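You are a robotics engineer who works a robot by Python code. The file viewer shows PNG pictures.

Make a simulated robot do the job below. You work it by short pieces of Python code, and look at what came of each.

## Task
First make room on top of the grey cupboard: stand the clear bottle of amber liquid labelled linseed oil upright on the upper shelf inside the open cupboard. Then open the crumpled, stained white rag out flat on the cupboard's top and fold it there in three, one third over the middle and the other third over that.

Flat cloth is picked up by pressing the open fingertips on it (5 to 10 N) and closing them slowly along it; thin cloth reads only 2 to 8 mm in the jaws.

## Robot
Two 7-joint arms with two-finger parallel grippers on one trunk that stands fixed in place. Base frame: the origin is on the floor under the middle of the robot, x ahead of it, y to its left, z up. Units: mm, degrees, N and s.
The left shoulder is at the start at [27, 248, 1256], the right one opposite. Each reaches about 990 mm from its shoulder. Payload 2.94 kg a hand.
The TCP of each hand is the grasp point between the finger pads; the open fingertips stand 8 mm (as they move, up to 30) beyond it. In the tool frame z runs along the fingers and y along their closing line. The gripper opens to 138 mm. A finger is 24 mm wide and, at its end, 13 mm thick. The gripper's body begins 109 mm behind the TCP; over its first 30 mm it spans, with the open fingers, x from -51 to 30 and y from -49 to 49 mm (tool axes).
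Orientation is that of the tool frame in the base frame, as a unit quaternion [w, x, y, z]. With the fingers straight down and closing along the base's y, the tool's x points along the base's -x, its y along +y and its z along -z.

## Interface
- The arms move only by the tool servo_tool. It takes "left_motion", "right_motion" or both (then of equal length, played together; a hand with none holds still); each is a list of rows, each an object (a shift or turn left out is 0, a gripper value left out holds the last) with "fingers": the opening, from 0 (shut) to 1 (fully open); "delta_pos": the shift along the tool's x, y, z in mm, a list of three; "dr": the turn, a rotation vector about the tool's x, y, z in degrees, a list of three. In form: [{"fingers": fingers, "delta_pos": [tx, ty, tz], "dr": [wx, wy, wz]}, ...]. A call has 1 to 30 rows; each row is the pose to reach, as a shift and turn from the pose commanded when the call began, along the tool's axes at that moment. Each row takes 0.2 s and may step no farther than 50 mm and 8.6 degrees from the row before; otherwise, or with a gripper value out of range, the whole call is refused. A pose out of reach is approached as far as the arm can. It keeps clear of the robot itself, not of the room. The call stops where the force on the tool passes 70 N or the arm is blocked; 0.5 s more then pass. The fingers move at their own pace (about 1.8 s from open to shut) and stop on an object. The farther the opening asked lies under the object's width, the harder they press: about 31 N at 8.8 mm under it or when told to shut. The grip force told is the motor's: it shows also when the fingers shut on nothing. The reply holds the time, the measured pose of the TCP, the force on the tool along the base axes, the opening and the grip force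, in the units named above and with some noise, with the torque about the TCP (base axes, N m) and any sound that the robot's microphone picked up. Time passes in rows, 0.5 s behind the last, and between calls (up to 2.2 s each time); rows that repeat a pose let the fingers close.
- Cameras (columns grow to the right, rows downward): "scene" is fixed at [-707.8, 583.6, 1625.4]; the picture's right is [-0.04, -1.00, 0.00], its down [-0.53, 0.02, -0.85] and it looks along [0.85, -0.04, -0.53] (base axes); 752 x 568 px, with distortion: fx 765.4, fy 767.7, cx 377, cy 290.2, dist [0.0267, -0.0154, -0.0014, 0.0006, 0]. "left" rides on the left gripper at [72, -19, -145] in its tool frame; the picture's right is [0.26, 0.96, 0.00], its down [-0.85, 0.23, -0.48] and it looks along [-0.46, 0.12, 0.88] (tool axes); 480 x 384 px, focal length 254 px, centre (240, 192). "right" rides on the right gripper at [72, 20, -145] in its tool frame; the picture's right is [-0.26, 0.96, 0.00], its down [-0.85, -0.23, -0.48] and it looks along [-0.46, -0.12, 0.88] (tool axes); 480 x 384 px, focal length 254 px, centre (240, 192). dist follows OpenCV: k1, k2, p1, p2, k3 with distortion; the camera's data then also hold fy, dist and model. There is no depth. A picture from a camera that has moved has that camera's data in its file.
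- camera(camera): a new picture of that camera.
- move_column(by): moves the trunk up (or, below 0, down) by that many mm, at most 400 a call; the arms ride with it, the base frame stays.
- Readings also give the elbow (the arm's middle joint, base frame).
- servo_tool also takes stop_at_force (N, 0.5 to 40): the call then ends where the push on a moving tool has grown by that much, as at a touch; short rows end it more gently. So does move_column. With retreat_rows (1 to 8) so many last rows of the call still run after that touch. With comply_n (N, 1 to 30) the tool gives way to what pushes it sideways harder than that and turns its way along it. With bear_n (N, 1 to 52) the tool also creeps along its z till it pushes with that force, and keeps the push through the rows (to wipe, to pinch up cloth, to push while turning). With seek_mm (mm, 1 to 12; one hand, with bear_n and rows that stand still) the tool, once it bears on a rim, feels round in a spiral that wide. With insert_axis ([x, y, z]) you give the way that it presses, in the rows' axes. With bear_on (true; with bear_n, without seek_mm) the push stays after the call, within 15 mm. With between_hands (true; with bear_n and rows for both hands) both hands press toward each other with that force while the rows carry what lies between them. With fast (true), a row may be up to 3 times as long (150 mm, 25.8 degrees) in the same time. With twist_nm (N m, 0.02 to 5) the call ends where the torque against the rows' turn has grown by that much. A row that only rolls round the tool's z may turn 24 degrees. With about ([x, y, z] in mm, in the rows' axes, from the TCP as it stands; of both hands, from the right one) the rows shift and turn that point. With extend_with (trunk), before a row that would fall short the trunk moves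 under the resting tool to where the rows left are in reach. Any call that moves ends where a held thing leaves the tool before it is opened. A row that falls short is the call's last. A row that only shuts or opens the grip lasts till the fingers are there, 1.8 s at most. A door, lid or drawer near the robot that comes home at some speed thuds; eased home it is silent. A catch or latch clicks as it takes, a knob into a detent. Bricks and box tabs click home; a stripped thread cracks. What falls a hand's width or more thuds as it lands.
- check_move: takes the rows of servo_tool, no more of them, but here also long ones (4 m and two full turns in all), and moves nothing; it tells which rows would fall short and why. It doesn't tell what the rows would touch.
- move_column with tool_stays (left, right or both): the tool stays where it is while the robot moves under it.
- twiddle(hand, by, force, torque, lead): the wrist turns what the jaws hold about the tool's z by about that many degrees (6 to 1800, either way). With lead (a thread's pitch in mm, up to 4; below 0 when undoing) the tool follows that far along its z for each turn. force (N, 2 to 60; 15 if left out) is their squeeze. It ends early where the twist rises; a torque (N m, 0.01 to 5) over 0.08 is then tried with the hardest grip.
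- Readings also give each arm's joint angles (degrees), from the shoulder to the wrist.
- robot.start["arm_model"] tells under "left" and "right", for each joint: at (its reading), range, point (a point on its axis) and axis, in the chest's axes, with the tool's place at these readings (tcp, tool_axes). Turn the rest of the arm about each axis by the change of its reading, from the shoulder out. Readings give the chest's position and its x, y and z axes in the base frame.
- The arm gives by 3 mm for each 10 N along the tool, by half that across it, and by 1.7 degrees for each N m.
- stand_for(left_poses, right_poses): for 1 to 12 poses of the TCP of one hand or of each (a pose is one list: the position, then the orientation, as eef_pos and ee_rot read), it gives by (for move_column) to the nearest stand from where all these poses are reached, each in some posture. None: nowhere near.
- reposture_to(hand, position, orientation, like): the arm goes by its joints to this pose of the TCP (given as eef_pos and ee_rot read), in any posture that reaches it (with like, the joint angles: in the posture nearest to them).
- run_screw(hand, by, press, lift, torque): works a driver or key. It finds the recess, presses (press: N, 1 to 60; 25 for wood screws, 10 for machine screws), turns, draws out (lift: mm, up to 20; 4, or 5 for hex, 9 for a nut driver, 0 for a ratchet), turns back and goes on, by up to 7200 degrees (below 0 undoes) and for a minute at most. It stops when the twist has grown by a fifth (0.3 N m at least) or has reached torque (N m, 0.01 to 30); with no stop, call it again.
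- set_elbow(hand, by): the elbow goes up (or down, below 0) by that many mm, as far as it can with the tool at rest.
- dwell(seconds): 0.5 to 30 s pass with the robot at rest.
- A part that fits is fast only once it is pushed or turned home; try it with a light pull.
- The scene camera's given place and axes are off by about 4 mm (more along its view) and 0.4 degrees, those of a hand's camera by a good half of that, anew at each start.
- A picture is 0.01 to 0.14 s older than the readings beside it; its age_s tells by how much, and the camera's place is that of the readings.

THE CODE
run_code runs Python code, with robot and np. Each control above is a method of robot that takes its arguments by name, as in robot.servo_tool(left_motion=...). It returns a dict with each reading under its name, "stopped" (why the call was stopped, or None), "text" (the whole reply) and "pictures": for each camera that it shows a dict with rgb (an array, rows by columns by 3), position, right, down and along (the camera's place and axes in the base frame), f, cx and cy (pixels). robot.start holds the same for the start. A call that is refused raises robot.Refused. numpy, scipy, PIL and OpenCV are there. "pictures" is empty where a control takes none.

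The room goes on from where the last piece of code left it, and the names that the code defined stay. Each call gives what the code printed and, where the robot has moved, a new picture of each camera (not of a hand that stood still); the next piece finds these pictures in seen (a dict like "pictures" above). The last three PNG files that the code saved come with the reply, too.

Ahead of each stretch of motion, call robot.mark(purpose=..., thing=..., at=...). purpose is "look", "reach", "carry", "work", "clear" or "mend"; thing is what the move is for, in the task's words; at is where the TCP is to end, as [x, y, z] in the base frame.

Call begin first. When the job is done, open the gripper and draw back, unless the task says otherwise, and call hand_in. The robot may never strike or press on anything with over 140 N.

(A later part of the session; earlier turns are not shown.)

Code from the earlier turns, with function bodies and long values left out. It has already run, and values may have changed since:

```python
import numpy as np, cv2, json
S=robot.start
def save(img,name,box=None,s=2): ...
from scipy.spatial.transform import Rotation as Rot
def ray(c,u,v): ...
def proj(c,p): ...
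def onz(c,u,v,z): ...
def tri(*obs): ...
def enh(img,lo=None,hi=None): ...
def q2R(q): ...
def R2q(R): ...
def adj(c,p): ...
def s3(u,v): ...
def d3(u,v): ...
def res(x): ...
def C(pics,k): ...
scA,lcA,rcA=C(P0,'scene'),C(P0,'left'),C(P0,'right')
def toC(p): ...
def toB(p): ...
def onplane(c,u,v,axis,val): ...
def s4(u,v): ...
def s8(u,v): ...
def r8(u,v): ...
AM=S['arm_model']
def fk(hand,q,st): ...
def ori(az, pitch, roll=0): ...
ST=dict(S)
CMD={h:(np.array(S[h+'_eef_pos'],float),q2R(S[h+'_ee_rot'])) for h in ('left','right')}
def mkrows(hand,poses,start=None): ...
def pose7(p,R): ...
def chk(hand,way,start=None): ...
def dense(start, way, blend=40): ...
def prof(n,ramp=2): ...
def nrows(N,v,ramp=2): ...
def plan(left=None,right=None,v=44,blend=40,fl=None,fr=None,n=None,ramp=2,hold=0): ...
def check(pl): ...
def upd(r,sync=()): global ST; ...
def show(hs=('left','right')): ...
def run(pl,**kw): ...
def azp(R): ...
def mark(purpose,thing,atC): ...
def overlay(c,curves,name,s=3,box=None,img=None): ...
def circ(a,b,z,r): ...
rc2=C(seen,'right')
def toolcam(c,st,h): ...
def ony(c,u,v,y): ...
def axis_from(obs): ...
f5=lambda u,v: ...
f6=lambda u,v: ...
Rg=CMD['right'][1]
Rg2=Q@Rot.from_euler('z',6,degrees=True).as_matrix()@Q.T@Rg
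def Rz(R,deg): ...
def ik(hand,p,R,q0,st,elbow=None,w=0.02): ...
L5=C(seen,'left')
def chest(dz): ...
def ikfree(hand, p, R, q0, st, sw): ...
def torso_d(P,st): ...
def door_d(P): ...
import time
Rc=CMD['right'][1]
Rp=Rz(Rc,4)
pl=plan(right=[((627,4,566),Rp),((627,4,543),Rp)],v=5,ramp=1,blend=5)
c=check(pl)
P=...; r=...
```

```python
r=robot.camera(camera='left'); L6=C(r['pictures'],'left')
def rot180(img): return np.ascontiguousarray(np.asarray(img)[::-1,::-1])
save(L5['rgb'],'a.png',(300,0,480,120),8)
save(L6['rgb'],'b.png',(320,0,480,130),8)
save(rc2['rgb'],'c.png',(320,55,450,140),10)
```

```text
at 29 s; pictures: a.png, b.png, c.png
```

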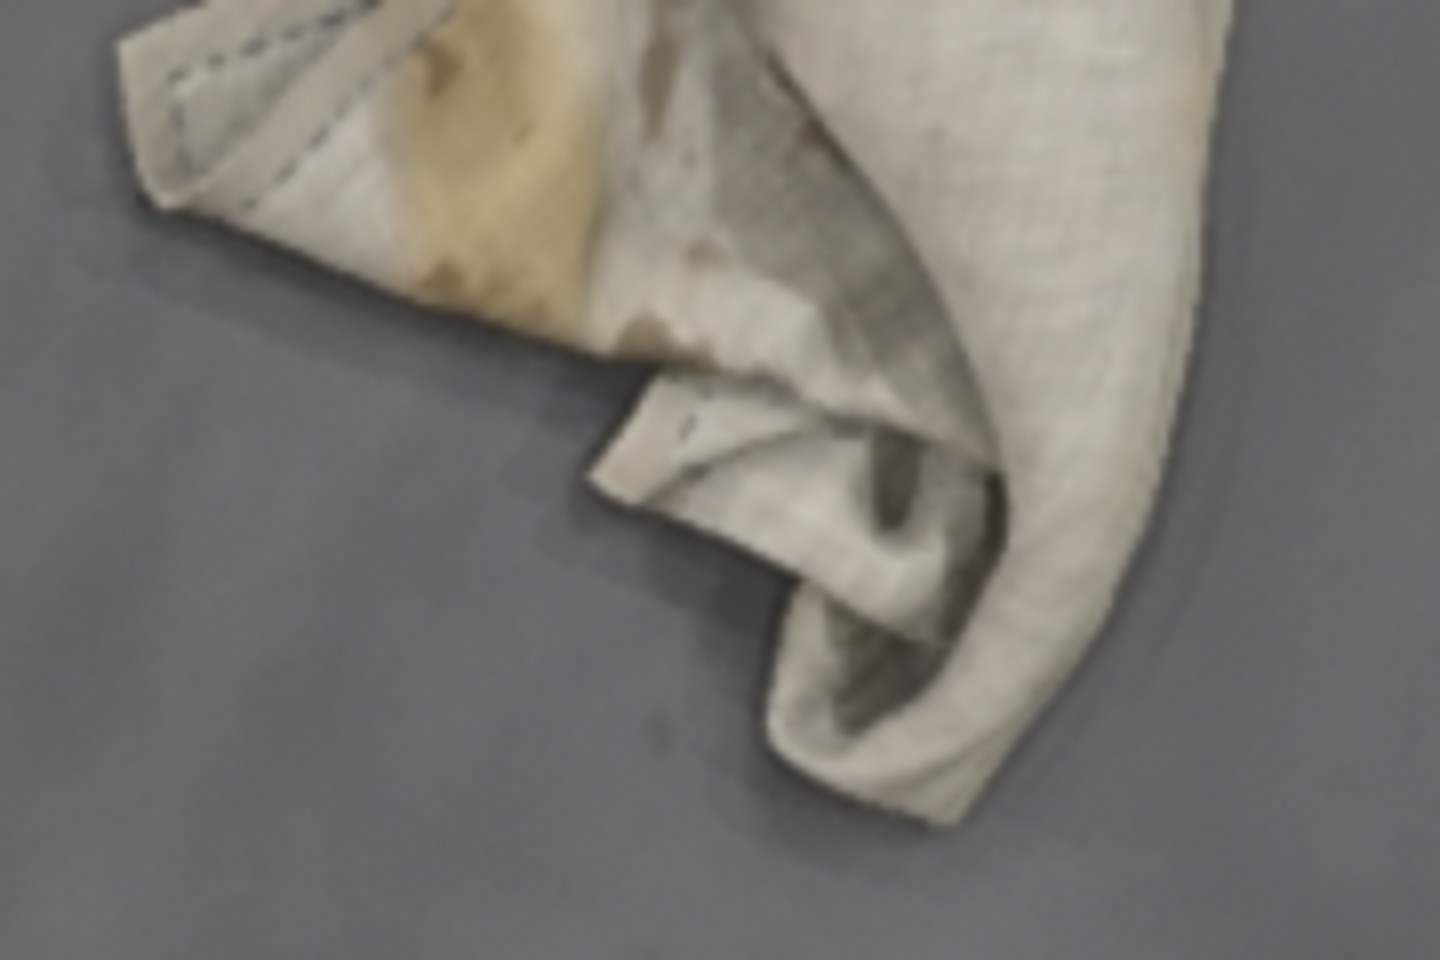

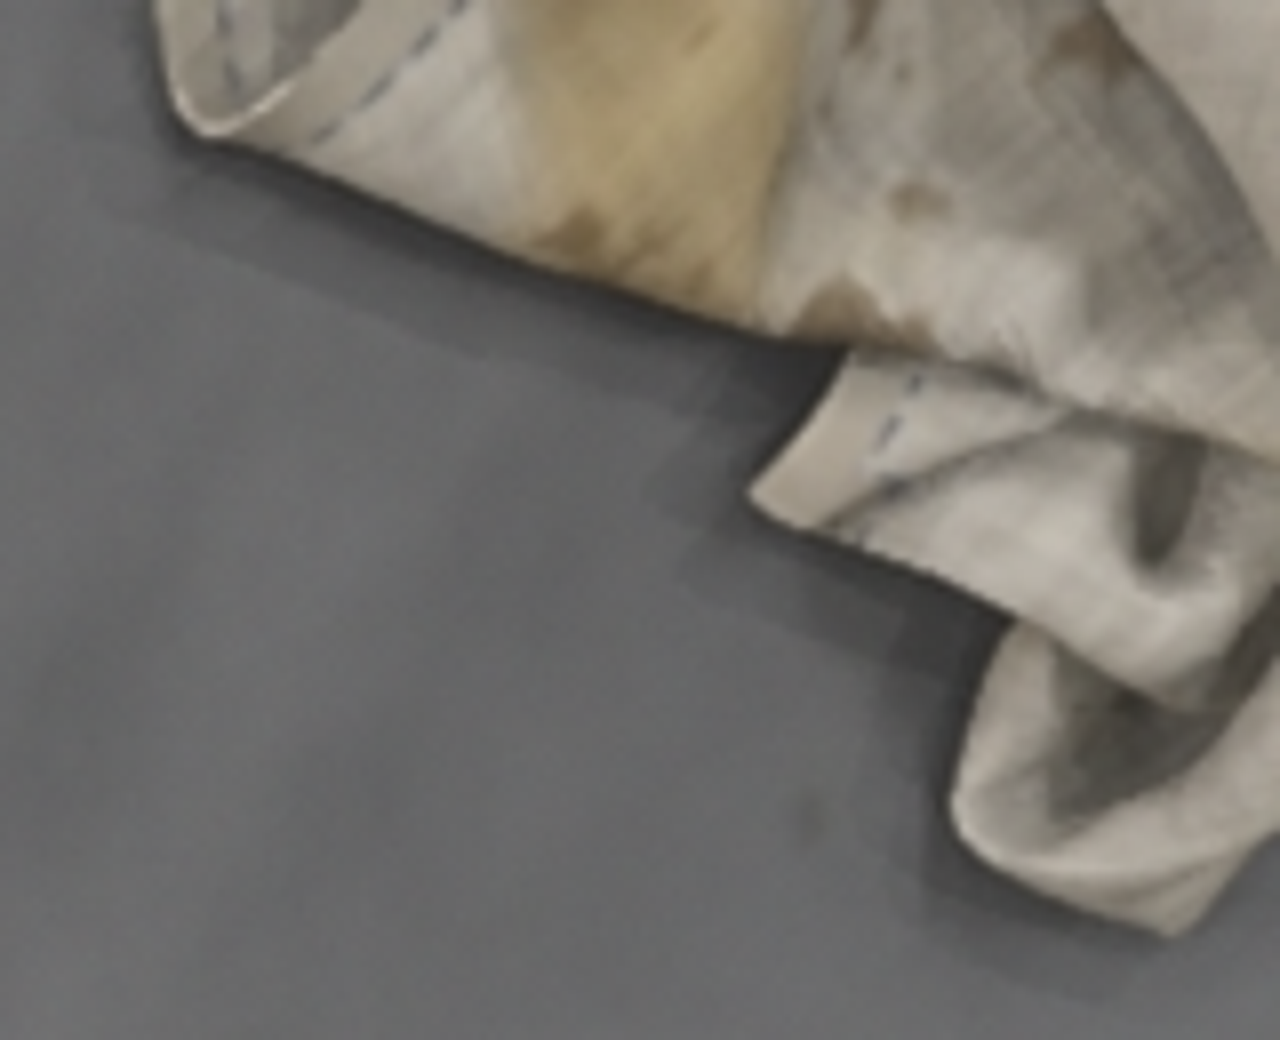

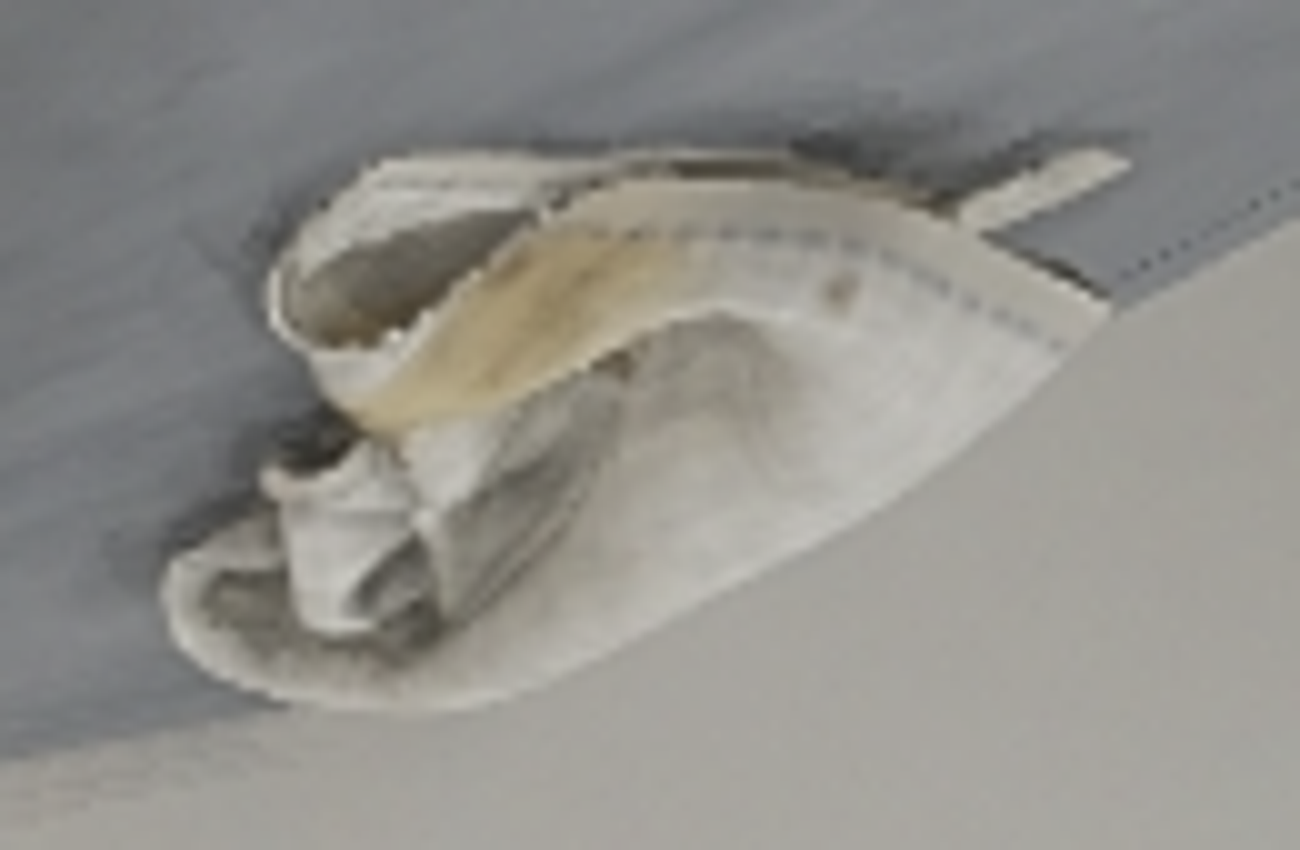

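```python
from scipy.optimize import lsq_linear
def simpath(hand,q,poses,st,W=None,pull=0.0,qref=None):
    lo,hi=np.array(AM[hand]['range']).T; q=np.array(q,float); out=[]
    W=np.ones(7) if W is None else np.asarray(W,float)
    for p,R in poses:
        for it in range(4):
            pp,RR,P,A=fk(hand,q,st)
            e=np.r_[p-pp,Rot.from_matrix(R@RR.T).as_rotvec()*300]
            J=np.vstack([np.cross(A,pp-P).T,A.T*300])*np.pi/180
            tgt=np.zeros(7) if (qref is None or it) else pull*(qref-q)
            dq=lsq_linear(np.vstack([J,np.diag(W)*0.05]),np.r_[e,W*0.05*tgt],bounds=(np.minimum(lo-q,-1e-3),np.maximum(hi-q,1e-3))).x
            dq*=min(1,15/np.abs(dq).max()); q=q+dq
        pp,RR,P,A=fk(hand,q,st); out.append((q.copy(),toC(P),np.linalg.norm(p-pp)))
    return out
def dn(start,way,step=12,blend=32):
    Pn,Rn,_=dense(start,[(toB(p),R) for p,R in way],blend); ii=list(range(0,len(Pn),step))+[len(Pn)-1]
    return [(Pn[i],Rn[i]) for i in ii]
def start_of(hand,q,st): p,R,_,_=fk(hand,q,st); return p,R
tests=[(S['right_joint angles'],[((598,-48,1055),ori(12,30)),((651,-34,1021),ori(12,30))],[107.5,-2.9,-91.4,74.3,-141.4,35.8,-98.0]),
([107.5,-2.9,-91.4,74.3,-141.4,35.8,-98.0],[((706,-25.5,989),ori(12,30))],[106.2,-12.6,-96.0,53.2,-131.3,24.9,-108.2]),
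([106.2,-12.6,-96.0,53.2,-131.3,24.9,-108.2],[((700,-26,1026),ori(12,30)),((509.5,-62,1025),ori(18.4,30))],[102.6,14.4,-89.6,109.4,-154.3,46.9,-90.7]),
([102.5,-9.9,-93.4,59.8,-148.5,26.6,-98.0],[((680,-35,1008),Rg),((452,-75,1008),Rg2),((452,-75,790),Rg2)],[25.7,12.2,-62.7,95.9,-164.5,30.1,-168.8])]
for q,way,qe in tests:
    o_=simpath('right',q,dn(start_of('right',q,S),way),S); print(o_[-1][0],np.array(qe),o_[-1][2])
print([ (tuple(np.round(x[1][3])),round(door_d(x[1]))) for x in o_[-22::2]])
```

```text
[ 107.5   -3.2  -91.6   73.6 -141.3   35.4  -98.3] [ 107.5   -2.9  -91.4   74.3 -141.4   35.8  -98. ] 1.2343105678678822e-10
[ 106.   -12.9  -96.1   52.7 -131.7   24.7 -108. ] [ 106.2  -12.6  -96.    53.2 -131.3   24.9 -108.2] 9.027956990218145e-09
[ 102.9   13.7  -89.9  108.4 -153.9   46.5  -90.8] [ 102.6   14.4  -89.6  109.4 -154.3   46.9  -90.7] 2.7847474288855413e-13
[  25.2   11.9  -62.2   95.8 -164.    30.4 -170. ] [  25.7   12.2  -62.7   95.9 -164.5   30.1 -168.8] 8.946294574461597e-12
[((np.float64(156.0), np.float64(-454.0), np.float64(1247.0)), 304), ((np.float64(135.0), np.float64(-470.0), np.float64(1206.0)), 288), ((np.float64(105.0), np.float64(-476.0), np.float64(1143.0)), 253), ((np.float64(67.0), np.float64(-462.0), np.float64(1067.0)), 198), ((np.float64(30.0), np.float64(-435.0), np.float64(1009.0)), 157), ((np.float64(1.0), np.float64(-410.0), np.float64(972.0)), 139), ((np.float64(-20.0), np.float64(-389.0), np.float64(950.0)), 133), ((np.float64(-35.0), np.float64(-374.0), np.float64(936.0)), 134), ((np.float64(-46.0), np.float64(-362.0), np.float64(926.0)), 135), ((np.float64(-54.0), np.float64(-354.0), np.float64(920.0)), 136), ((np.float64(-59.0), np.float64(-347.0), np.float64(916.0)), 138)]
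at 29 s; pictures: none, as the robot has not moved
```

```python
def summ(o_,hand='right',st=None):
    st=st or ST; lo,hi=np.array(AM[hand]['range']).T
    return dict(door=round(min(door_d(x[1]) for x in o_)),torso=round(min(torso_d(x[1],st) for x in o_)),err=round(max(x[2] for x in o_),1),q=o_[-1][0],elbow=o_[-1][1][3])
qn=ST['right_joint angles']; s0=start_of('right',qn,ST)
for az1,pt1,az2,pt2,b2 in ((24,26,24,26,-60),(24,26,30,26,-60),(24,30,30,35,-60),(24,35,30,45,-60),(24,35,20,45,-60),(24,40,35,55,-40),(28,26,40,26,-40),(28,30,40,40,-20),(24,40,10,50,-60)):
    way=[((545,-30,610),ori(az1,pt1)),((470,b2,720),ori(az2,pt2)),((470,b2,960),ori(az2,pt2)),((560,20,1000),ori(28,45))]
    o_=simpath('right',qn,dn(s0,way,blend=50),ST); print(az1,pt1,az2,pt2,b2,summ(o_))
```

```text
24 26 24 26 -60 {'door': 18, 'torso': 241, 'err': np.float64(0.0), 'q': array([  80.5,  -17.8,  -33.4,   87.9, -143. ,   91.5, -166.2]), 'elbow': array([ 246.4, -291.1,  963.1])}
24 26 30 26 -60 {'door': 12, 'torso': 241, 'err': np.float64(0.0), 'q': array([  88.1,  -10.8,  -40.3,   86.8, -133.2,   84.5, -158.5]), 'elbow': array([ 253.6, -329.3, 1006.6])}
24 30 30 35 -60 {'door': 8, 'torso': 241, 'err': np.float64(0.0), 'q': array([  90.9,   -8.4,  -43. ,   86.4, -129.9,   81.6, -156. ]), 'elbow': array([ 255. , -340.7, 1024.3])}
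24 35 30 45 -60 {'door': 1, 'torso': 241, 'err': np.float64(0.0), 'q': array([  92.9,   -6.8,  -45. ,   86.2, -127.6,   79.6, -154.4]), 'elbow': array([ 255.6, -347.8, 1037.1])}
24 35 20 45 -60 {'door': 7, 'torso': 241, 'err': np.float64(0.0), 'q': array([  85.9,  -12.7,  -38.3,   87.1, -136. ,   86.6, -160.6]), 'elbow': array([ 252. , -319.4,  993.3])}
24 40 35 55 -40 {'door': 1, 'torso': 241, 'err': np.float64(0.0), 'q': array([  95. ,   -5.2,  -47.1,   86. , -125.2,   77.4, -152.7]), 'elbow': array([ 255.9, -354.5, 1051.2])}
28 26 40 26 -40 {'door': 2, 'torso': 241, 'err': np.float64(0.0), 'q': array([ 103. ,    0. ,  -55.1,   85.4, -116.9,   68.9, -147.3]), 'elbow': array([ 254.3, -371.9, 1104.7])}
28 30 40 40 -20 {'door': 1, 'torso': 241, 'err': np.float64(0.0), 'q': array([ 100.8,   -1.3,  -52.8,   85.6, -119.1,   71.3, -148.7]), 'elbow': array([ 255.2, -368.2, 1089.5])}
24 40 10 50 -60 {'door': 9, 'torso': 241, 'err': np.float64(0.0), 'q': array([  83.2,  -15.1,  -35.8,   87.5, -139.4,   89.1, -163.3]), 'elbow': array([ 249.5, -306. ,  977.8])}
at 29 s; pictures: none, as the robot has not moved
```

```python
print(ST['chest position'],ST['chest axes'])
_d=[0,-76.5,-166.5]; _x=np.polyfit(_d,[16.3,31.2,57.3],2); _a=np.polyfit(_d,[2.6,4.96,np.degrees(np.arcsin(ST['chest axes'][2][0]))],2)
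def chest(dz):
    a=np.radians(np.polyval(_a,dz))
    return {'chest position':[np.polyval(_x,dz),1,1254+dz],'chest axes':[[np.cos(a),0,-np.sin(a)],[0,1,0],[np.sin(a),0,np.cos(a)]]}
way=[((545,-30,610),ori(24,26)),((470,-60,720),ori(24,26)),((470,-60,960),ori(24,26)),((560,20,1000),ori(28,45))]
o_=simpath('right',qn,dn(s0,way,blend=50),ST)
for x in o_[::4]: print(x[0],x[1][3],round(door_d(x[1])))
for tg,az,pt in (((640,165,915),25,45),((640,165,915),35,45),((640,165,915),35,35),((640,165,915),45,40),((560,100,915),30,60),((560,100,915),30,45),((560,200,915),40,45),((560,280,915),45,35),((560,0,915),20,75),((560,-150,915),10,90),((800,60,1170),25,10),((750,60,1150),25,30)):
    print(tg,az,pt,robot.stand_for(right_poses=[pose7(toB(tg),ori(az,pt))])['text'])
```

```text
[57.3, 0.6, 1087.5] [[0.9874, 0.0, -0.1579], [-0.0001, 1.0, -0.0009], [0.1579, 0.001, 0.9874]]
[  54.1  -15.3  -73.1   43.7 -164.     8.4 -154.6] [ 159.2 -271.5  826.4] 103
[  46.6   -6.5  -68.6   62.9 -164.    18.  -162.4] [ 109.7 -310.8  790.8] 84
[  41.6   -0.2  -66.1   77.2 -164.    25.4 -165.9] [  68.4 -334.9  770.7] 79
[  39.     4.6  -64.5   89.2 -163.9   32.4 -166.6] [  39.8 -354.7  762.6] 76
[  37.9    8.3  -62.8   99.6 -163.3   39.2 -166.4] [  20.6 -371.5  760.7] 80
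[  37.9   10.4  -60.8  108.1 -162.2   46.  -165.9] [  12.8 -383.8  762.9] 81
[  39.7   10.2  -58.2  113.9 -160.5   53.  -165.2] [  22.9 -389.4  769.5] 74
[  42.7    8.4  -55.   117.7 -158.4   60.2 -164.3] [  45.5 -390.4  780.3] 60
[  46.5    6.1  -51.4  120.5 -156.    67.3 -163.2] [  72.3 -389.4  794.7] 45
[  50.9    3.3  -47.2  122.2 -153.5   74.1 -162.1] [ 102.1 -386.6  813.6] 35
[  56.9   -0.8  -43.3  120.3 -150.7   80.8 -161.3] [ 140.6 -376.1  841.2] 25
[  64.8   -6.8  -40.1  111.9 -147.6   86.5 -161.7] [ 186.  -352.1  880.8] 18
[  73.9  -13.5  -36.6   98.4 -144.7   90.2 -163.9] [ 226.  -317.1  928.6] 64
(640, 165, 915) 25 45 by: 0.0
(640, 165, 915) 35 45 by: 0.0
(640, 165, 915) 35 35 by: -100.0
(640, 165, 915) 45 40 by: -100.0
(560, 100, 915) 30 60 by: 0.0
(560, 100, 915) 30 45 by: 0.0
(560, 200, 915) 40 45 by: 0.0
(560, 280, 915) 45 35 by: 0.0
(560, 0, 915) 20 75 by: 0.0
(560, -150, 915) 10 90 by: 0.0
(800, 60, 1170) 25 10 by: None
(750, 60, 1150) 25 30 by: None
at 29 s; pictures: scene
```

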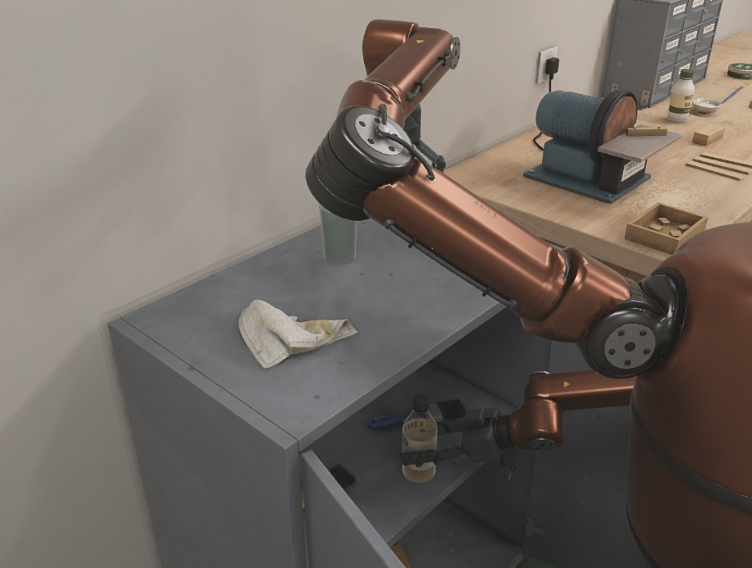

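```python
_AMn={h:(np.array(AM[h]['point'],float),np.array([np.array(a)/np.linalg.norm(a) for a in AM[h]['axis']]),np.array(AM[h]['tcp'],float),np.array(AM[h]['tool_axes'],float).T,np.array(AM[h]['at'],float)) for h in AM}
def _rod(a,t):
    K=np.array([[0,-a[2],a[1]],[a[2],0,-a[0]],[-a[1],a[0],0]]); return np.eye(3)+np.sin(t)*K+(1-np.cos(t))*K@K
def fk(hand,q,st):
    pts,ax,tcp,T,at=_AMn[hand]; dq=np.radians(np.asarray(q,float)-at)
    R=np.array(st['chest axes'],float).T; t=np.array(st['chest position'],float); P=np.empty((7,3));A=np.empty((7,3))
    for i in range(7):
        p=R@pts[i]+t; a=R@ax[i]; a/=np.sqrt(a@a); P[i]=p;A[i]=a
        Ri=_rod(a,dq[i]); R=Ri@R; t=Ri@(t-p)+p
    return R@tcp+t,R@T,P,A
def simpath(hand,q,poses,st,its=2):
    lo,hi=np.array(AM[hand]['range']).T; q=np.array(q,float); out=[]
    for k,(p,R) in enumerate(poses):
        s=st[k] if isinstance(st,list) else st
        for it in range(its):
            pp,RR,P,A=fk(hand,q,s); M=R@RR.T
            e=np.r_[p-pp,150*(M[2,1]-M[1,2]),150*(M[0,2]-M[2,0]),150*(M[1,0]-M[0,1])]
            J=np.vstack([np.cross(A,pp-P).T,A.T*300])*np.pi/180
            free=np.ones(7,bool); dq=np.zeros(7)
            for _ in range(3):
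                Jf=J[:,free]; dq[free]=np.linalg.solve(Jf.T@Jf+0.0025*np.eye(free.sum()),Jf.T@(e-J[:,~free]@dq[~free]))
                bad=free&((q+dq<np.minimum(lo,q))|(q+dq>np.maximum(hi,q)))
                if not bad.any(): break
                dq[bad]=(np.clip(q+dq,np.minimum(lo,q),np.maximum(hi,q))-q)[bad]; free&=~bad
            dq*=min(1,15/max(1e-9,np.abs(dq).max())); q=q+dq
        pp,RR,P,A=fk(hand,q,s); out.append((q.copy(),toC(P),np.linalg.norm(p-pp)+3*np.degrees(np.linalg.norm(R-RR)),s))
    return out
def armpts(P):
    pts=np.concatenate([np.linspace(P[2],P[3],7),[P[3]],np.linspace(P[3],P[4],4),np.linspace(P[4],P[5],8),[P[5]]])
    rad=np.r_[[55]*7,78,[55]*4,[42]*8,75]; return pts,rad
def slab(pts,A_,B_):
    A_=np.array(A_,float);B_=np.array(B_,float); t=np.clip((pts[:,:2]-A_)@(B_-A_)/((B_-A_)@(B_-A_)),0,1)
    dh=np.linalg.norm(pts[:,:2]-A_-np.outer(t,B_-A_),axis=1); return np.hypot(dh,np.maximum(0,pts[:,2]-880))
def boxd(pts,lo,hi): return np.linalg.norm(np.maximum(0,np.maximum(np.array(lo)-pts,pts-np.array(hi))),axis=1)
def clear(P):
    pts,rad=armpts(P)
    d=np.minimum.reduce([slab(pts,(515,-281),(189,-370)),slab(pts,(510,391),(178,470)),boxd(pts,(524,-322,875),(972,428,900)),boxd(pts,(358,-2000,0),(990,-447,890))])
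    return np.min(d-rad)
def handclear(p,R):
    loc=np.array([[0,y,z] for y in (-60,60) for z in (20,-20,-60)]+[[x,y,z] for x in (-45,25) for y in(-45,45) for z in (-115,-160,-200)]+[[85,20,-145]])
    pts=toC(p+loc@R.T); return np.min(boxd(pts,(524,-322,875),(972,428,900)))-14
def summ(o_):
    return dict(clear=round(min(clear(x[1]) for x in o_)),torso=round(min(torso_d(x[1],x[3]) for x in o_)),err=round(max(x[2] for x in o_),1),q=o_[-1][0],elbow=o_[-1][1][3])
def fastpath(start,way,step=25):
    out=[];p0,R0=start
    for p,R in way:
        p=toB(p); rv=Rot.from_matrix(R0.T@R).as_rotvec(); n=int(max(np.linalg.norm(p-p0),np.degrees(np.linalg.norm(rv))*5)/step)+1
        Rs=Rot.from_rotvec(np.outer(np.arange(1,n+1)/n,rv)).as_matrix()
        out+=[(p0+(p-p0)*(i+1)/n,R0@Rs[i]) for i in range(n)]; p0,R0=p,R
    return out
def mk(x):
    return [((570,-22,590),ori(24,26)),(x[0:3],ori(*x[3:6])),(x[6:9],ori(*x[9:12])),(x[12:15],ori(*x[15:18])),((570,100,1000),ori(30,45))]
def cost(x):
    ps=fastpath(s0,mk(x)); o_=simpath('right',qn,ps,ST); s=summ(o_)
    hc=min(handclear(*p) for p in ps)
    lo,hi=np.array(AM['right']['range']).T; m=np.min(np.minimum(s['q']-lo,hi-s['q'])[[4,6]])
    return -min(s['clear'],45)+max(0,232-s['torso'])*2+max(0,s['err']-2)*3+max(0,25-hc)*2+len(ps)*0.25+max(0,20-m)*0.3,s,hc
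rng=np.random.default_rng(0); t0=time.time(); best=[]
for trial in range(4):
    x=np.array([520,0,680,24,26,0, 470,0,800,24,26,0, 480,30,960,30,40,0.])+rng.normal(size=18)*np.tile([20,40,30,15,15,30],3)*(trial>0)
    c=cost(x); sg=1.0
    while time.time()-t0<12*(trial+1):
        x2=x+rng.normal(size=18)*np.tile([20,35,30,12,12,25],3)*sg*(rng.random(18)<0.4); c2=cost(x2)
        if c2[0]<c[0]: x,c=x2,c2
        sg=rng.choice([0.3,0.7,1.3])
    best.append((c,x)); print(c,x)
```

```text
(np.float64(1.4197733558574042), {'clear': 16, 'torso': 229, 'err': np.float64(0.1), 'q': array([  89. ,  -23. ,  -36.9,   77.8, -141.1,   84.6, -161.7]), 'elbow': array([ 262.8, -250.9, 1002.8])}, np.float64(28.543886560820077)) [511.4  19.6 654.6  24.6   6.5  27.  458.2 -45.6 782.4  34.   41.8  45.8 461.1 -43.5 963.1  26.4  37.4  30.3]
(56.25, {'clear': -44, 'torso': 250, 'err': np.float64(1.7), 'q': array([ 106.7,  -10.6,  -53.3,   75.7, -119.4,   68.4, -148.2]), 'elbow': array([ 272.9, -300.5, 1106.4])}, np.float64(25.56884416390318)) [521.4 -67.2 686.3  46.7  35.3  -5.9 458.5 -99.3 830.4  13.9  51.3 -26.8 470.7  60.2 964.4  15.8  49.5  63. ]
(np.float64(9.919484231474456), {'clear': 12, 'torso': 229, 'err': np.float64(0.1), 'q': array([  89. ,  -23. ,  -36.9,   77.8, -141.1,   84.6, -161.7]), 'elbow': array([ 262.8, -250.9, 1002.8])}, np.float64(55.64708442080746)) [ 493.6  -86.4  698.6   25.2  -18.8   27.   365.1   27.4  780.2   49.    60.7   42.1  477.7    1.9 1091.6   42.    26.1   34.5]
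(np.float64(32.15626959683921), {'clear': -18, 'torso': 233, 'err': np.float64(0.6), 'q': array([ 100.4,  -14.6,  -47.1,   76.3, -126.9,   74.6, -152.4]), 'elbow': array([ 272.4, -288.5, 1067.2])}, np.float64(24.352784804181056)) [ 551.3   17.1  599.6   30.3   20.2   62.9  454.9 -114.9  821.3  -60.    65.   -52.6  476.   144.8 1007.1   23.5   31.1   13.9]
at 29 s; pictures: none, as the robot has not moved
```

```python
DZ=-166.5
def simseq(hand,q,start,steps,dz):
    out=[];cur=start;hc=1e9
    for s_ in steps:
        if s_[0]=='col':
            n=int(abs(s_[1])/20)+1; ps=[(cur[0]+[0,0,s_[1]*(i+1)/n*(len(s_)<3)],cur[1]) for i in range(n)]; sts=[chest(dz+s_[1]*(i+1)/n) for i in range(n)]; dz+=s_[1]
        else: ps=fastpath(cur,s_[1]); sts=chest(dz)
        o_=simpath(hand,q,ps,sts,its=3); q=o_[-1][0]; cur=ps[-1]; out.append(o_); hc=min([hc]+[handclear(*p) for p in ps])
    return out,hc
for up in (110,166,230):
  for az,pt,b in ((24,26,-65),(30,30,-30),(30,45,-30)):
    z1=590+up
    steps=[('mv',[((575,-12,590),ori(24,26))]),('col',up),('mv',[((470,b,max(z1+40,780)),ori(az,pt)),((470,b,960),ori(az,pt)),((560,60,990+min(up,166)),ori(30,45))]),('col',-up)]
    out,hc=simseq('right',qn,s0,steps,DZ); print(up,az,pt,b,round(hc))
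    for o_ in out: print('    ',summ(o_))
```

```text
110 24 26 -65 -1
     {'clear': 18, 'torso': 253, 'err': np.float64(0.0), 'q': array([  43.1,   -4.7,  -66.6,   68.3, -163.9,   21. , -166.3]), 'elbow': array([  89.9, -313. ,  777.4])}
     {'clear': 34, 'torso': 265, 'err': np.float64(0.0), 'q': array([  44. ,   -5.6,  -69.8,   62.7, -158.9,   17. , -164.6]), 'elbow': array([  92.2, -305.1,  911. ])}
     {'clear': 24, 'torso': 252, 'err': np.float64(0.0), 'q': array([  80.9,  -17.3,  -38. ,   80.7, -137. ,   83.2, -165.6]), 'elbow': array([ 231.9, -276.4, 1101.7])}
     {'clear': 44, 'torso': 248, 'err': np.float64(0.0), 'q': array([  84.7,  -18.1,  -38.3,   84.3, -139.5,   86.2, -162.5]), 'elbow': array([ 254.8, -284.9,  983.1])}
110 30 30 -30 -5
     {'clear': 18, 'torso': 253, 'err': np.float64(0.0), 'q': array([  43.1,   -4.7,  -66.6,   68.3, -163.9,   21. , -166.3]), 'elbow': array([  89.9, -313. ,  777.4])}
     {'clear': 34, 'torso': 265, 'err': np.float64(0.0), 'q': array([  44. ,   -5.6,  -69.8,   62.7, -158.9,   17. , -164.6]), 'elbow': array([  92.2, -305.1,  911. ])}
     {'clear': 9, 'torso': 261, 'err': np.float64(0.0), 'q': array([  84.7,  -14.2,  -41.6,   80.2, -132.2,   79.7, -162.2]), 'elbow': array([ 235.1, -292.4, 1123.1])}
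     {'clear': 56, 'torso': 257, 'err': np.float64(0.0), 'q': array([  88.6,  -14.9,  -41.6,   83.7, -134.7,   82.7, -158.8]), 'elbow': array([ 259. , -301.7, 1005.1])}
110 30 45 -30 -2
     {'clear': 18, 'torso': 253, 'err': np.float64(0.0), 'q': array([  43.1,   -4.7,  -66.6,   68.3, -163.9,   21. , -166.3]), 'elbow': array([  89.9, -313. ,  777.4])}
     {'clear': 34, 'torso': 265, 'err': np.float64(0.0), 'q': array([  44. ,   -5.6,  -69.8,   62.7, -158.9,   17. , -164.6]), 'elbow': array([  92.2, -305.1,  911. ])}
     {'clear': 9, 'torso': 264, 'err': np.float64(0.0), 'q': array([  86. ,  -13.2,  -42.8,   80. , -130.6,   78.4, -161.1]), 'elbow': array([ 236. , -297.3, 1130.7])}
     {'clear': 61, 'torso': 259, 'err': np.float64(0.0), 'q': array([  90. ,  -13.8,  -42.8,   83.6, -133.2,   81.5, -157.7]), 'elbow': array([ 260.2, -306.9, 1012.9])}
166 24 26 -65 -1
     {'clear': 18, 'torso': 253, 'err': np.float64(0.0), 'q': array([  43.1,   -4.7,  -66.6,   68.3, -163.9,   21. , -166.3]), 'elbow': array([  89.9, -313. ,  777.4])}
     {'clear': 34, 'torso': 264, 'err': np.float64(0.0), 'q': array([  44.5,   -6. ,  -71.2,   60.6, -157.1,   15.5, -163.9]), 'elbow': array([  93.3, -301.7,  975.9])}
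     {'clear': 37, 'torso': 255, 'err': np.float64(0.0), 'q': array([  80.6,  -16.3,  -38.8,   79.2, -134.9,   81.3, -165.8]), 'elbow': array([ 225. , -277.3, 1166. ])}
     {'clear': 46, 'torso': 251, 'err': np.float64(0.0), 'q': array([  85.7,  -17.2,  -39.2,   84.1, -138.2,   85.3, -161.5]), 'elbow': array([ 256. , -289.5,  988.6])}
166 30 30 -30 -5
     {'clear': 18, 'torso': 253, 'err': np.float64(0.0), 'q': array([  43.1,   -4.7,  -66.6,   68.3, -163.9,   21. , -166.3]), 'elbow': array([  89.9, -313. ,  777.4])}
     {'clear': 34, 'torso': 264, 'err': np.float64(0.0), 'q': array([  44.5,   -6. ,  -71.2,   60.6, -157.1,   15.5, -163.9]), 'elbow': array([  93.3, -301.7,  975.9])}
     {'clear': 33, 'torso': 265, 'err': np.float64(0.0), 'q': array([  84.7,  -13. ,  -42.9,   78.7, -129.6,   77.3, -162.3]), 'elbow': array([ 227.9, -293.8, 1190. ])}
     {'clear': 62, 'torso': 260, 'err': np.float64(0.0), 'q': array([  90.1,  -13.8,  -42.9,   83.6, -133. ,   81.4, -157.6]), 'elbow': array([ 260.3, -307.3, 1013.6])}
166 30 45 -30 -2
     {'clear': 18, 'torso': 253, 'err': np.float64(0.0), 'q': array([  43.1,   -4.7,  -66.6,   68.3, -163.9,   21. , -166.3]), 'elbow': array([  89.9, -313. ,  777.4])}
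     {'clear': 34, 'torso': 264, 'err': np.float64(0.0), 'q': array([  44.5,   -6. ,  -71.2,   60.6, -157.1,   15.5, -163.9]), 'elbow': array([  93.3, -301.7,  975.9])}
     {'clear': 45, 'torso': 269, 'err': np.float64(0.0), 'q': array([  86.6,  -11.5,  -44.9,   78.5, -127.3,   75.5, -160.8]), 'elbow': array([ 228.8, -300.3, 1201.4])}
     {'clear': 72, 'torso': 263, 'err': np.float64(0.0), 'q': array([  92.1,  -12.3,  -44.7,   83.3, -130.7,   79.5, -155.9]), 'elbow': array([ 261.8, -314.3, 1025.5])}
230 24 26 -65 -7
     {'clear': 18, 'torso': 253, 'err': np.float64(0.0), 'q': array([  43.1,   -4.7,  -66.6,   68.3, -163.9,   21. , -166.3]), 'elbow': array([  89.9, -313. ,  777.4])}
     {'clear': 34, 'torso': 263, 'err': np.float64(0.0), 'q': array([  44.9,   -6.3,  -72.3,   59. , -155.7,   14.3, -163.3]), 'elbow': array([  94.2, -298.9, 1046.7])}
     {'clear': 81, 'torso': 259, 'err': np.float64(0.0), 'q': array([  73.7,  -14.9,  -45.8,   79.3, -136. ,   75.1, -166.2]), 'elbow': array([ 206. , -283.2, 1198.1])}
     {'clear': 13, 'torso': 256, 'err': np.float64(0.0), 'q': array([  79.1,  -15.8,  -46.2,   85.4, -140.6,   80.1, -161.3]), 'elbow': array([ 240.9, -298.4,  951.7])}
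230 30 30 -30 -7
     {'clear': 18, 'torso': 253, 'err': np.float64(0.0), 'q': array([  43.1,   -4.7,  -66.6,   68.3, -163.9,   21. , -166.3]), 'elbow': array([  89.9, -313. ,  777.4])}
     {'clear': 34, 'torso': 263, 'err': np.float64(0.0), 'q': array([  44.9,   -6.3,  -72.3,   59. , -155.7,   14.3, -163.3]), 'elbow': array([  94.2, -298.9, 1046.7])}
     {'clear': 87, 'torso': 269, 'err': np.float64(0.0), 'q': array([  78.1,  -12.1,  -49.6,   78.8, -131.3,   71.4, -162.6]), 'elbow': array([ 211. , -298.2, 1222. ])}
     {'clear': 26, 'torso': 265, 'err': np.float64(0.0), 'q': array([  83.8,  -12.9,  -49.6,   84.9, -136.1,   76.5, -157.1]), 'elbow': array([ 247.7, -314.9,  976.7])}
230 30 45 -30 -7
     {'clear': 18, 'torso': 253, 'err': np.float64(0.0), 'q': array([  43.1,   -4.7,  -66.6,   68.3, -163.9,   21. , -166.3]), 'elbow': array([  89.9, -313. ,  777.4])}
     {'clear': 34, 'torso': 263, 'err': np.float64(0.0), 'q': array([  44.9,   -6.3,  -72.3,   59. , -155.7,   14.3, -163.3]), 'elbow': array([  94.2, -298.9, 1046.7])}
     {'clear': 98, 'torso': 273, 'err': np.float64(0.0), 'q': array([  80.2,  -10.8,  -51.6,   78.6, -129.1,   69.5, -160.9]), 'elbow': array([ 213.1, -304.6, 1234.5])}
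     {'clear': 36, 'torso': 269, 'err': np.float64(0.0), 'q': array([  86.1,  -11.5,  -51.3,   84.6, -133.8,   74.6, -155.2]), 'elbow': array([ 250.6, -321.9,  989.9])}
at 29 s; pictures: none, as the robot has not moved
```

```python
zt=toC(ori(24,26)[:,2]); pc=toC(CMD['right'][0])
for back in (0,20,35):
    p1=pc-back*zt+[0,0,0.6*back]
    steps=[('mv',[(p1+[0,0,1],ori(24,26))]),('col',166),('mv',[((500,-30,785),ori(28,32)),((455,-30,850),ori(30,42)),((455,-20,960),ori(30,45)),((540,50,1100),ori(30,45))]),('col',-130)]
    out,hc=simseq('right',qn,s0,steps,DZ); print(back,p1,round(hc))
    for o_ in out: print('    ',summ(o_))
q=out[-1][-1][0]
for dz in (-40,-80,-120,-166):
  for az,pt in ((30,45),(30,35),(40,45)):
    o_=simpath('right',q,fastpath(start_of('right',q,chest(dz)),[((560,100,1000),ori(az,pt)),((635,160,920),ori(az,pt))]),chest(dz),its=4); print(dz,az,pt,summ(o_))
```

```text
0 [628.3   4.6 557.1] 12
     {'clear': 26, 'torso': 241, 'err': np.float64(0.0), 'q': array([  53.9,  -15.3,  -72.6,   43.9, -164. ,    8.7, -155.2]), 'elbow': array([ 159.1, -270.8,  825.6])}
     {'clear': 29, 'torso': 224, 'err': np.float64(0.0), 'q': array([  57.6,  -20.6,  -84.3,   30.4, -156. ,   -0.1, -145.3]), 'elbow': array([ 165.9, -230.3, 1036.7])}
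     {'clear': 40, 'torso': 247, 'err': np.float64(0.0), 'q': array([  83.1,   -6.9,  -53.6,   84.8, -127.1,   70.3, -155.8]), 'elbow': array([ 215.9, -330.3, 1182.7])}
     {'clear': 87, 'torso': 282, 'err': np.float64(0.0), 'q': array([  86.8,   -7.5,  -53.2,   88.3, -129.9,   73.6, -152.3]), 'elbow': array([ 240. , -340.3, 1044.3])}
20 [611.8  -2.7 577.9] 7
     {'clear': 13, 'torso': 249, 'err': np.float64(0.0), 'q': array([  50.5,  -10.2,  -70. ,   55.6, -163.9,   15.2, -159. ]), 'elbow': array([ 136.1, -296.3,  808.2])}
     {'clear': 15, 'torso': 248, 'err': np.float64(0.0), 'q': array([  53. ,  -13. ,  -77.3,   45.6, -155.8,    8. , -154.7]), 'elbow': array([ 141.1, -273.3, 1013.6])}
     {'clear': 38, 'torso': 263, 'err': np.float64(0.0), 'q': array([  81.8,   -7.6,  -52.5,   84.9, -128.3,   71.5, -156.8]), 'elbow': array([ 214.9, -327. , 1174.8])}
     {'clear': 79, 'torso': 280, 'err': np.float64(0.0), 'q': array([  85.5,   -8.2,  -52.2,   88.4, -131.1,   74.7, -153.3]), 'elbow': array([ 238.8, -336.8, 1036.2])}
35 [599.5  -8.2 593.4] 3
     {'clear': 13, 'torso': 254, 'err': np.float64(0.0), 'q': array([  48.5,   -7.2,  -68.5,   62.8, -163.8,   19.3, -161. ]), 'elbow': array([ 120.4, -310.4,  798.4])}
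     {'clear': 14, 'torso': 259, 'err': np.float64(0.0), 'q': array([  50.2,   -9.1,  -74.1,   54.1, -156.3,   12.8, -158.3]), 'elbow': array([ 123.5, -293.3, 1000.6])}
     {'clear': 37, 'torso': 270, 'err': np.float64(0.0), 'q': array([  80.6,   -8.3,  -51.5,   85. , -129.4,   72.5, -157.7]), 'elbow': array([ 213.9, -323.8, 1167.9])}
     {'clear': 73, 'torso': 278, 'err': np.float64(0.0), 'q': array([  84.3,   -8.9,  -51.3,   88.5, -132.2,   75.8, -154.3]), 'elbow': array([ 237.6, -333.4, 1029.1])}
-40 30 45 {'clear': 151, 'torso': 209, 'err': np.float64(71.9), 'q': array([ 108.3,  -23. ,  -84.9,   46.1, -103.2,   35.8, -147.2]), 'elbow': array([ 251.5, -195.8, 1226.5])}
-40 30 35 {'clear': 106, 'torso': 215, 'err': np.float64(34.8), 'q': array([ 103.4,  -23. ,  -89.6,   49.3, -117.7,   24.5, -135.1]), 'elbow': array([ 250.3, -205.3, 1201.2])}
-40 40 45 {'clear': 140, 'torso': 223, 'err': np.float64(64.2), 'q': array([  97.4,  -22.3,  -79.8,   43.5,  -99.3,   33.9, -172. ]), 'elbow': array([ 247.7, -217.6, 1178.7])}
-80 30 45 {'clear': 137, 'torso': 199, 'err': np.float64(45.7), 'q': array([ 115.4,  -23. ,  -89.1,   44.6,  -90.7,   31.4, -151.5]), 'elbow': array([ 257.3, -188.6, 1209.8])}
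-80 30 35 {'clear': 104, 'torso': 224, 'err': np.float64(0.0), 'q': array([  92. ,  -23. ,  -70.4,   55.2, -131.4,   38.6, -148.1]), 'elbow': array([ 248.9, -225.1, 1109.5])}
-80 40 45 {'clear': 130, 'torso': 209, 'err': np.float64(23.0), 'q': array([ 108.8,  -23. ,  -86.4,   43.6,  -84.4,   31.5, -172. ]), 'elbow': array([ 258. , -201.5, 1181. ])}
-120 30 45 {'clear': 96, 'torso': 203, 'err': np.float64(0.0), 'q': array([ 112.3,  -23. ,  -75.5,   47.5, -102.2,   41.7, -154.4]), 'elbow': array([ 265.8, -201.1, 1154.4])}
-120 30 35 {'clear': 82, 'torso': 225, 'err': np.float64(0.0), 'q': array([  91.3,  -23. ,  -62.1,   59.3, -135.8,   46.4, -151.4]), 'elbow': array([ 255.2, -233. , 1061.6])}
-120 40 45 {'clear': 93, 'torso': 214, 'err': np.float64(9.6), 'q': array([ 103.9,  -23. ,  -68.9,   47. , -102.9,   43.8, -172. ]), 'elbow': array([ 264.7, -216.2, 1118.8])}
-166 30 45 {'clear': 42, 'torso': 205, 'err': np.float64(0.0), 'q': array([ 110.8,  -23. ,  -61.9,   50.8, -114.4,   52.6, -155.1]), 'elbow': array([ 276.7, -214.7, 1097.4])}
-166 30 35 {'clear': 33, 'torso': 223, 'err': np.float64(0.0), 'q': array([  95.1,  -23. ,  -56. ,   62.5, -137.3,   53. , -151.9]), 'elbow': array([ 268.5, -238.8, 1025. ])}
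-166 40 45 {'clear': 40, 'torso': 212, 'err': np.float64(5.2), 'q': array([ 105.5,  -23. ,  -58.4,   49.5, -110.4,   52.1, -172. ]), 'elbow': array([ 275.7, -224.5, 1074. ])}
at 29 s; pictures: none, as the robot has not moved
```

```python
mark('clear','bottle of linseed oil',(455,-20,960))
Rc=CMD['right'][1]; pc=toC(CMD['right'][0]); p1=pc-10*zt+[0,0,6]
L=[(toB(pc),Rc,0.85)]*3+[(toB((pc+p1)/2),Rc,0.85),(toB(p1),Rc,0.85)]
r=run({'right':L})
if not r['stopped'] and r['right_width']>105:
    r=robot.move_column(by=160); upd(r,['left','right']); show(); print([l for l in r['text'].split('\n') if 'reach' in l or 'stop' in l or 'sound' in l])
```

```text
EXTRA ["right joints allow a turn about the tool's z of: [60.0, -20.0]"]
t 31.5 stopped None chest [  40.7  -40.1 1087.7] [-258.0, 476.0]
right C [619.6   0.4 567.2] cmd [620.1   0.9 567.5] (24.1, 26.1, 0.1) F [ 0.1 -0.6  0.4] w 117.8 grip 0.1 elbow [ 148.5 -287.1  819.6] q [52.8, -12.4, -72.1, 50.1, -164.3, 12.0, -155.6]
t 34.0 stopped None chest [  14.5  -12.1 1248.1] [-418.0, 316.0]
left C [ 703.2   14.9 1227.8] cmd [ 703.2   14.9 1227.8] (-45.1, 90.1, -0.5) F [-0.3  0.1 -0.4] w 138.3 grip 0.0 elbow [ 457.9  273.3 1490.9] q [-20.0, 133.0, 27.6, 94.5, 130.6, -85.8, 16.0]
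right C [621.4   1.7 725.8] cmd [621.4   1.7 725.8] (24.1, 26.1, 0.1) F [-0.9  0.1  0. ] w 117.8 grip 0.0 elbow [ 154.1 -254.3 1021.4] q [56.0, -16.2, -81.1, 40.1, -161.9, 5.4, -143.4]
[]
at 34 s; pictures: scene, right, left
```

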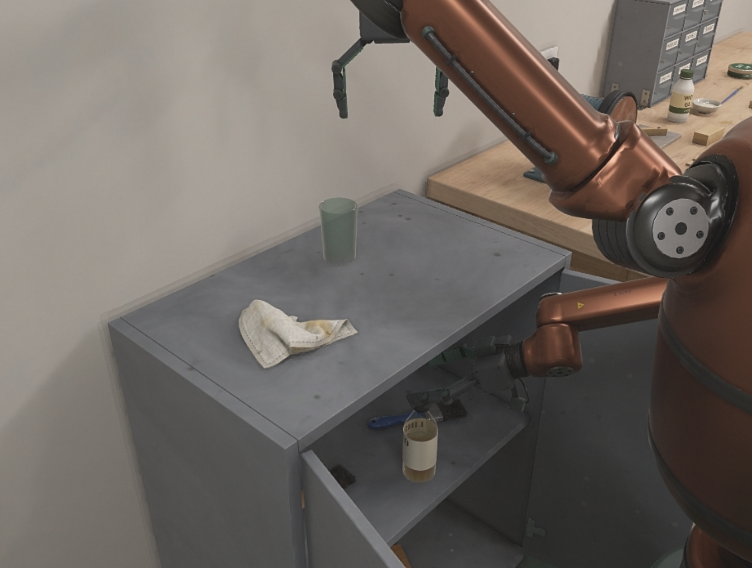

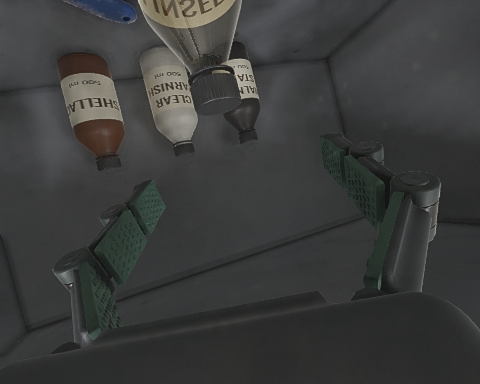

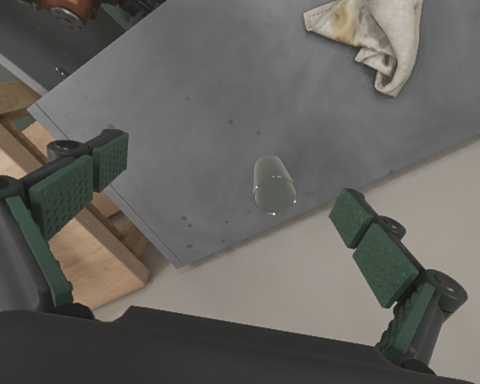

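```python
def simplan(pl,st=None):
    st=st or ST
    for h,L in pl.items():
        ps=fastpath(CMD[h],[(toC(p),R) for p,R,f in L],step=15)
        o_=simpath(h,ST[h+'_joint angles'],ps,st,its=3); print(h,summ(o_),'hand',round(min(handclear(*p) for p in ps)))
    return o_
for az,pt in ((30,45),(35,50),(25,55)):
    pl=plan(right=[((500,-30,780),28,32),((445,-35,850),az,pt-4),((445,-35,960),az,pt),((510,-20,1030),az,pt)],left=[((715,295,1085),-90,90)],v=40,blend=35,fr=0.5)
    simplan(pl); print(check(pl))
```

```text
left {'clear': 238, 'torso': 419, 'err': np.float64(0.0), 'q': array([ -23.2,   77.6,   48.5,  105. ,   86.1, -114.8,  -44.7]), 'elbow': array([ 424.8,  450.3, 1198.7])} hand 151
right {'clear': 45, 'torso': 248, 'err': np.float64(0.0), 'q': array([  80. ,    6.4,  -64. ,   95. , -124.3,   61.1, -152.2]), 'elbow': array([ 178.6, -409.7, 1170.2])} hand 17
(13, 'every row is in reach')
left {'clear': 238, 'torso': 419, 'err': np.float64(0.0), 'q': array([ -23.2,   77.6,   48.5,  105. ,   86.1, -114.8,  -44.7]), 'elbow': array([ 424.8,  450.3, 1198.7])} hand 151
right {'clear': 45, 'torso': 248, 'err': np.float64(0.0), 'q': array([  87.3,    7.4,  -68.7,   89.7, -111.5,   57.1, -159.1]), 'elbow': array([ 189.7, -408.9, 1215.7])} hand 17
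(13, 'every row is in reach')
left {'clear': 238, 'torso': 419, 'err': np.float64(0.0), 'q': array([ -23.2,   77.6,   48.5,  105. ,   86.1, -114.8,  -44.7]), 'elbow': array([ 424.8,  450.3, 1198.7])} hand 151
right {'clear': 45, 'torso': 248, 'err': np.float64(0.0), 'q': array([  82. ,    0.5,  -60. ,   88.7, -122.4,   74.2, -151.4]), 'elbow': array([ 199.7, -375.3, 1176.1])} hand 17
(14, 'every row is in reach')
at 34 s; pictures: scene
```

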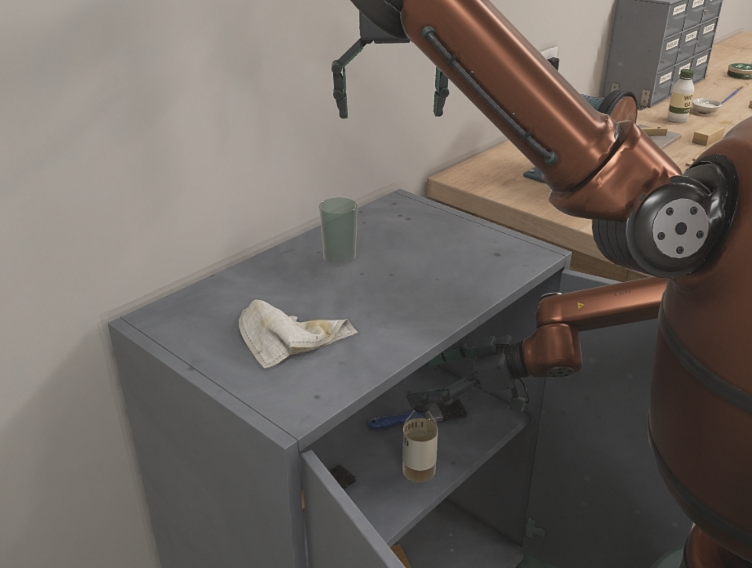

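```python
def tilt(R,deg,az):
    # lean the fingers by deg toward heading az (cupboard frame)
    ax=toB([np.sin(np.radians(az)),-np.cos(np.radians(az)),0]); return Rot.from_rotvec(ax*np.radians(deg)).as_matrix()@R
def occl(P,target):
    pts,rad=armpts(P); c=toC(scA['position']); d=np.array(target)-c; d/=np.linalg.norm(d)
    v=pts-c; dist=np.linalg.norm(v-np.outer(v@d,d),axis=1); return round(np.min(dist-rad))
for tg,R in (((715,295,1085),ori(-90,90)),((715,295,1030),ori(-90,90)),((720,270,1030),ori(-90,90)),((730,280,1040),tilt(ori(-90,90),10,15)),((690,315,935),ori(-90,90)),((690,315,935),tilt(ori(-90,90),10,90))):
    o_=simpath('left',ST['left_joint angles'],fastpath(CMD['left'],[(tg,R)]),ST,its=3); print(tg,summ(o_),occl(o_[-1][1],(730,240,910)))
```

```text
(715, 295, 1085) {'clear': 238, 'torso': 425, 'err': np.float64(0.0), 'q': array([ -23.2,   77.6,   48.5,  105. ,   86.2, -114.8,  -44.7]), 'elbow': array([ 424.7,  450.4, 1199. ])} -33
(715, 295, 1030) {'clear': 218, 'torso': 424, 'err': np.float64(0.0), 'q': array([ -23.6,   73.7,   43.1,  106.4,   81.7, -109.9,  -45.8]), 'elbow': array([ 413.5,  453.5, 1173.8])} -42
(720, 270, 1030) {'clear': 227, 'torso': 424, 'err': np.float64(0.0), 'q': array([ -22.4,   76.5,   39.6,  106.8,   83.7, -107.3,  -42.6]), 'elbow': array([ 424.7,  448.2, 1187.3])} -38
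(730, 280, 1040) {'clear': 214, 'torso': 423, 'err': np.float64(0.0), 'q': array([ -24.7,   72.7,   43. ,  113.4,   73.8, -105.4,  -42.3]), 'elbow': array([ 407.5,  456.6, 1169.7])} -41
(690, 315, 935) {'clear': 196, 'torso': 424, 'err': np.float64(0.0), 'q': array([-31.4,  67.7,  37.3, 109.6,  75.9, -98.3, -47.9]), 'elbow': array([ 370.8,  473.5, 1149.6])} -24
(690, 315, 935) {'clear': 213, 'torso': 423, 'err': np.float64(0.0), 'q': array([-32.5,  74.4,  30.6, 111.8,  72.8, -98. , -41.1]), 'elbow': array([ 392. ,  470.1, 1184.2])} -42
at 34 s; pictures: none, as the robot has not moved
```

```python
mark('reach','white rag',(690,320,935))
pl=plan(right=[((500,-30,780),28,32),((445,-35,850),30,41),((445,-35,960),30,45),((515,-10,1030),30,45)],left=[((715,285,1060),-90,90)],v=36,blend=35,fr=0.5,fl=0.85)
simplan(pl); c=check(pl); print(c)
if 'every row' in c[1]: r=run(pl)
```

```text
left {'clear': 226, 'torso': 418, 'err': np.float64(0.0), 'q': array([ -22.1,   76. ,   44.9,  106.5,   84.3, -112.8,  -43.8]), 'elbow': array([ 423.6,  448.8, 1186.1])} hand 126
right {'clear': 45, 'torso': 247, 'err': np.float64(0.0), 'q': array([  80.4,    4.8,  -64. ,   93.5, -124.8,   61.1, -152. ]), 'elbow': array([ 184.5, -400.3, 1170.5])} hand 16
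(15, 'every row is in reach')
EXTRA ["left joints allow a turn about the tool's z of: [120.0, -210.0]", "right joints allow a turn about the tool's z of: [150.0, -130.0]"]
t 38.6 stopped None chest [  14.4  -13.1 1242.1] [-418.0, 316.0]
left C [ 714.1  285.5 1060.3] cmd [ 715.  285. 1060.] (-89.9, 90.3, 0.1) F [ 0.1 -0.1 -0.3] w 116.7 grip 0.0 elbow [ 407.5  461.5 1246.5] q [-37.4, 83.5, 50.6, 106.0, 91.8, -102.3, -43.1]
right C [ 514.1  -10.7 1031. ] cmd [ 515.  -10. 1030.] (29.6, 45.0, -0.0) F [ 0.2 -0.4  0.1] w 69.2 grip 0.0 elbow [ 186.1 -400.5 1166.1] q [80.8, 4.8, -63.1, 94.0, -124.7, 62.3, -151.7]
at 39 s; pictures: scene, right, left
```

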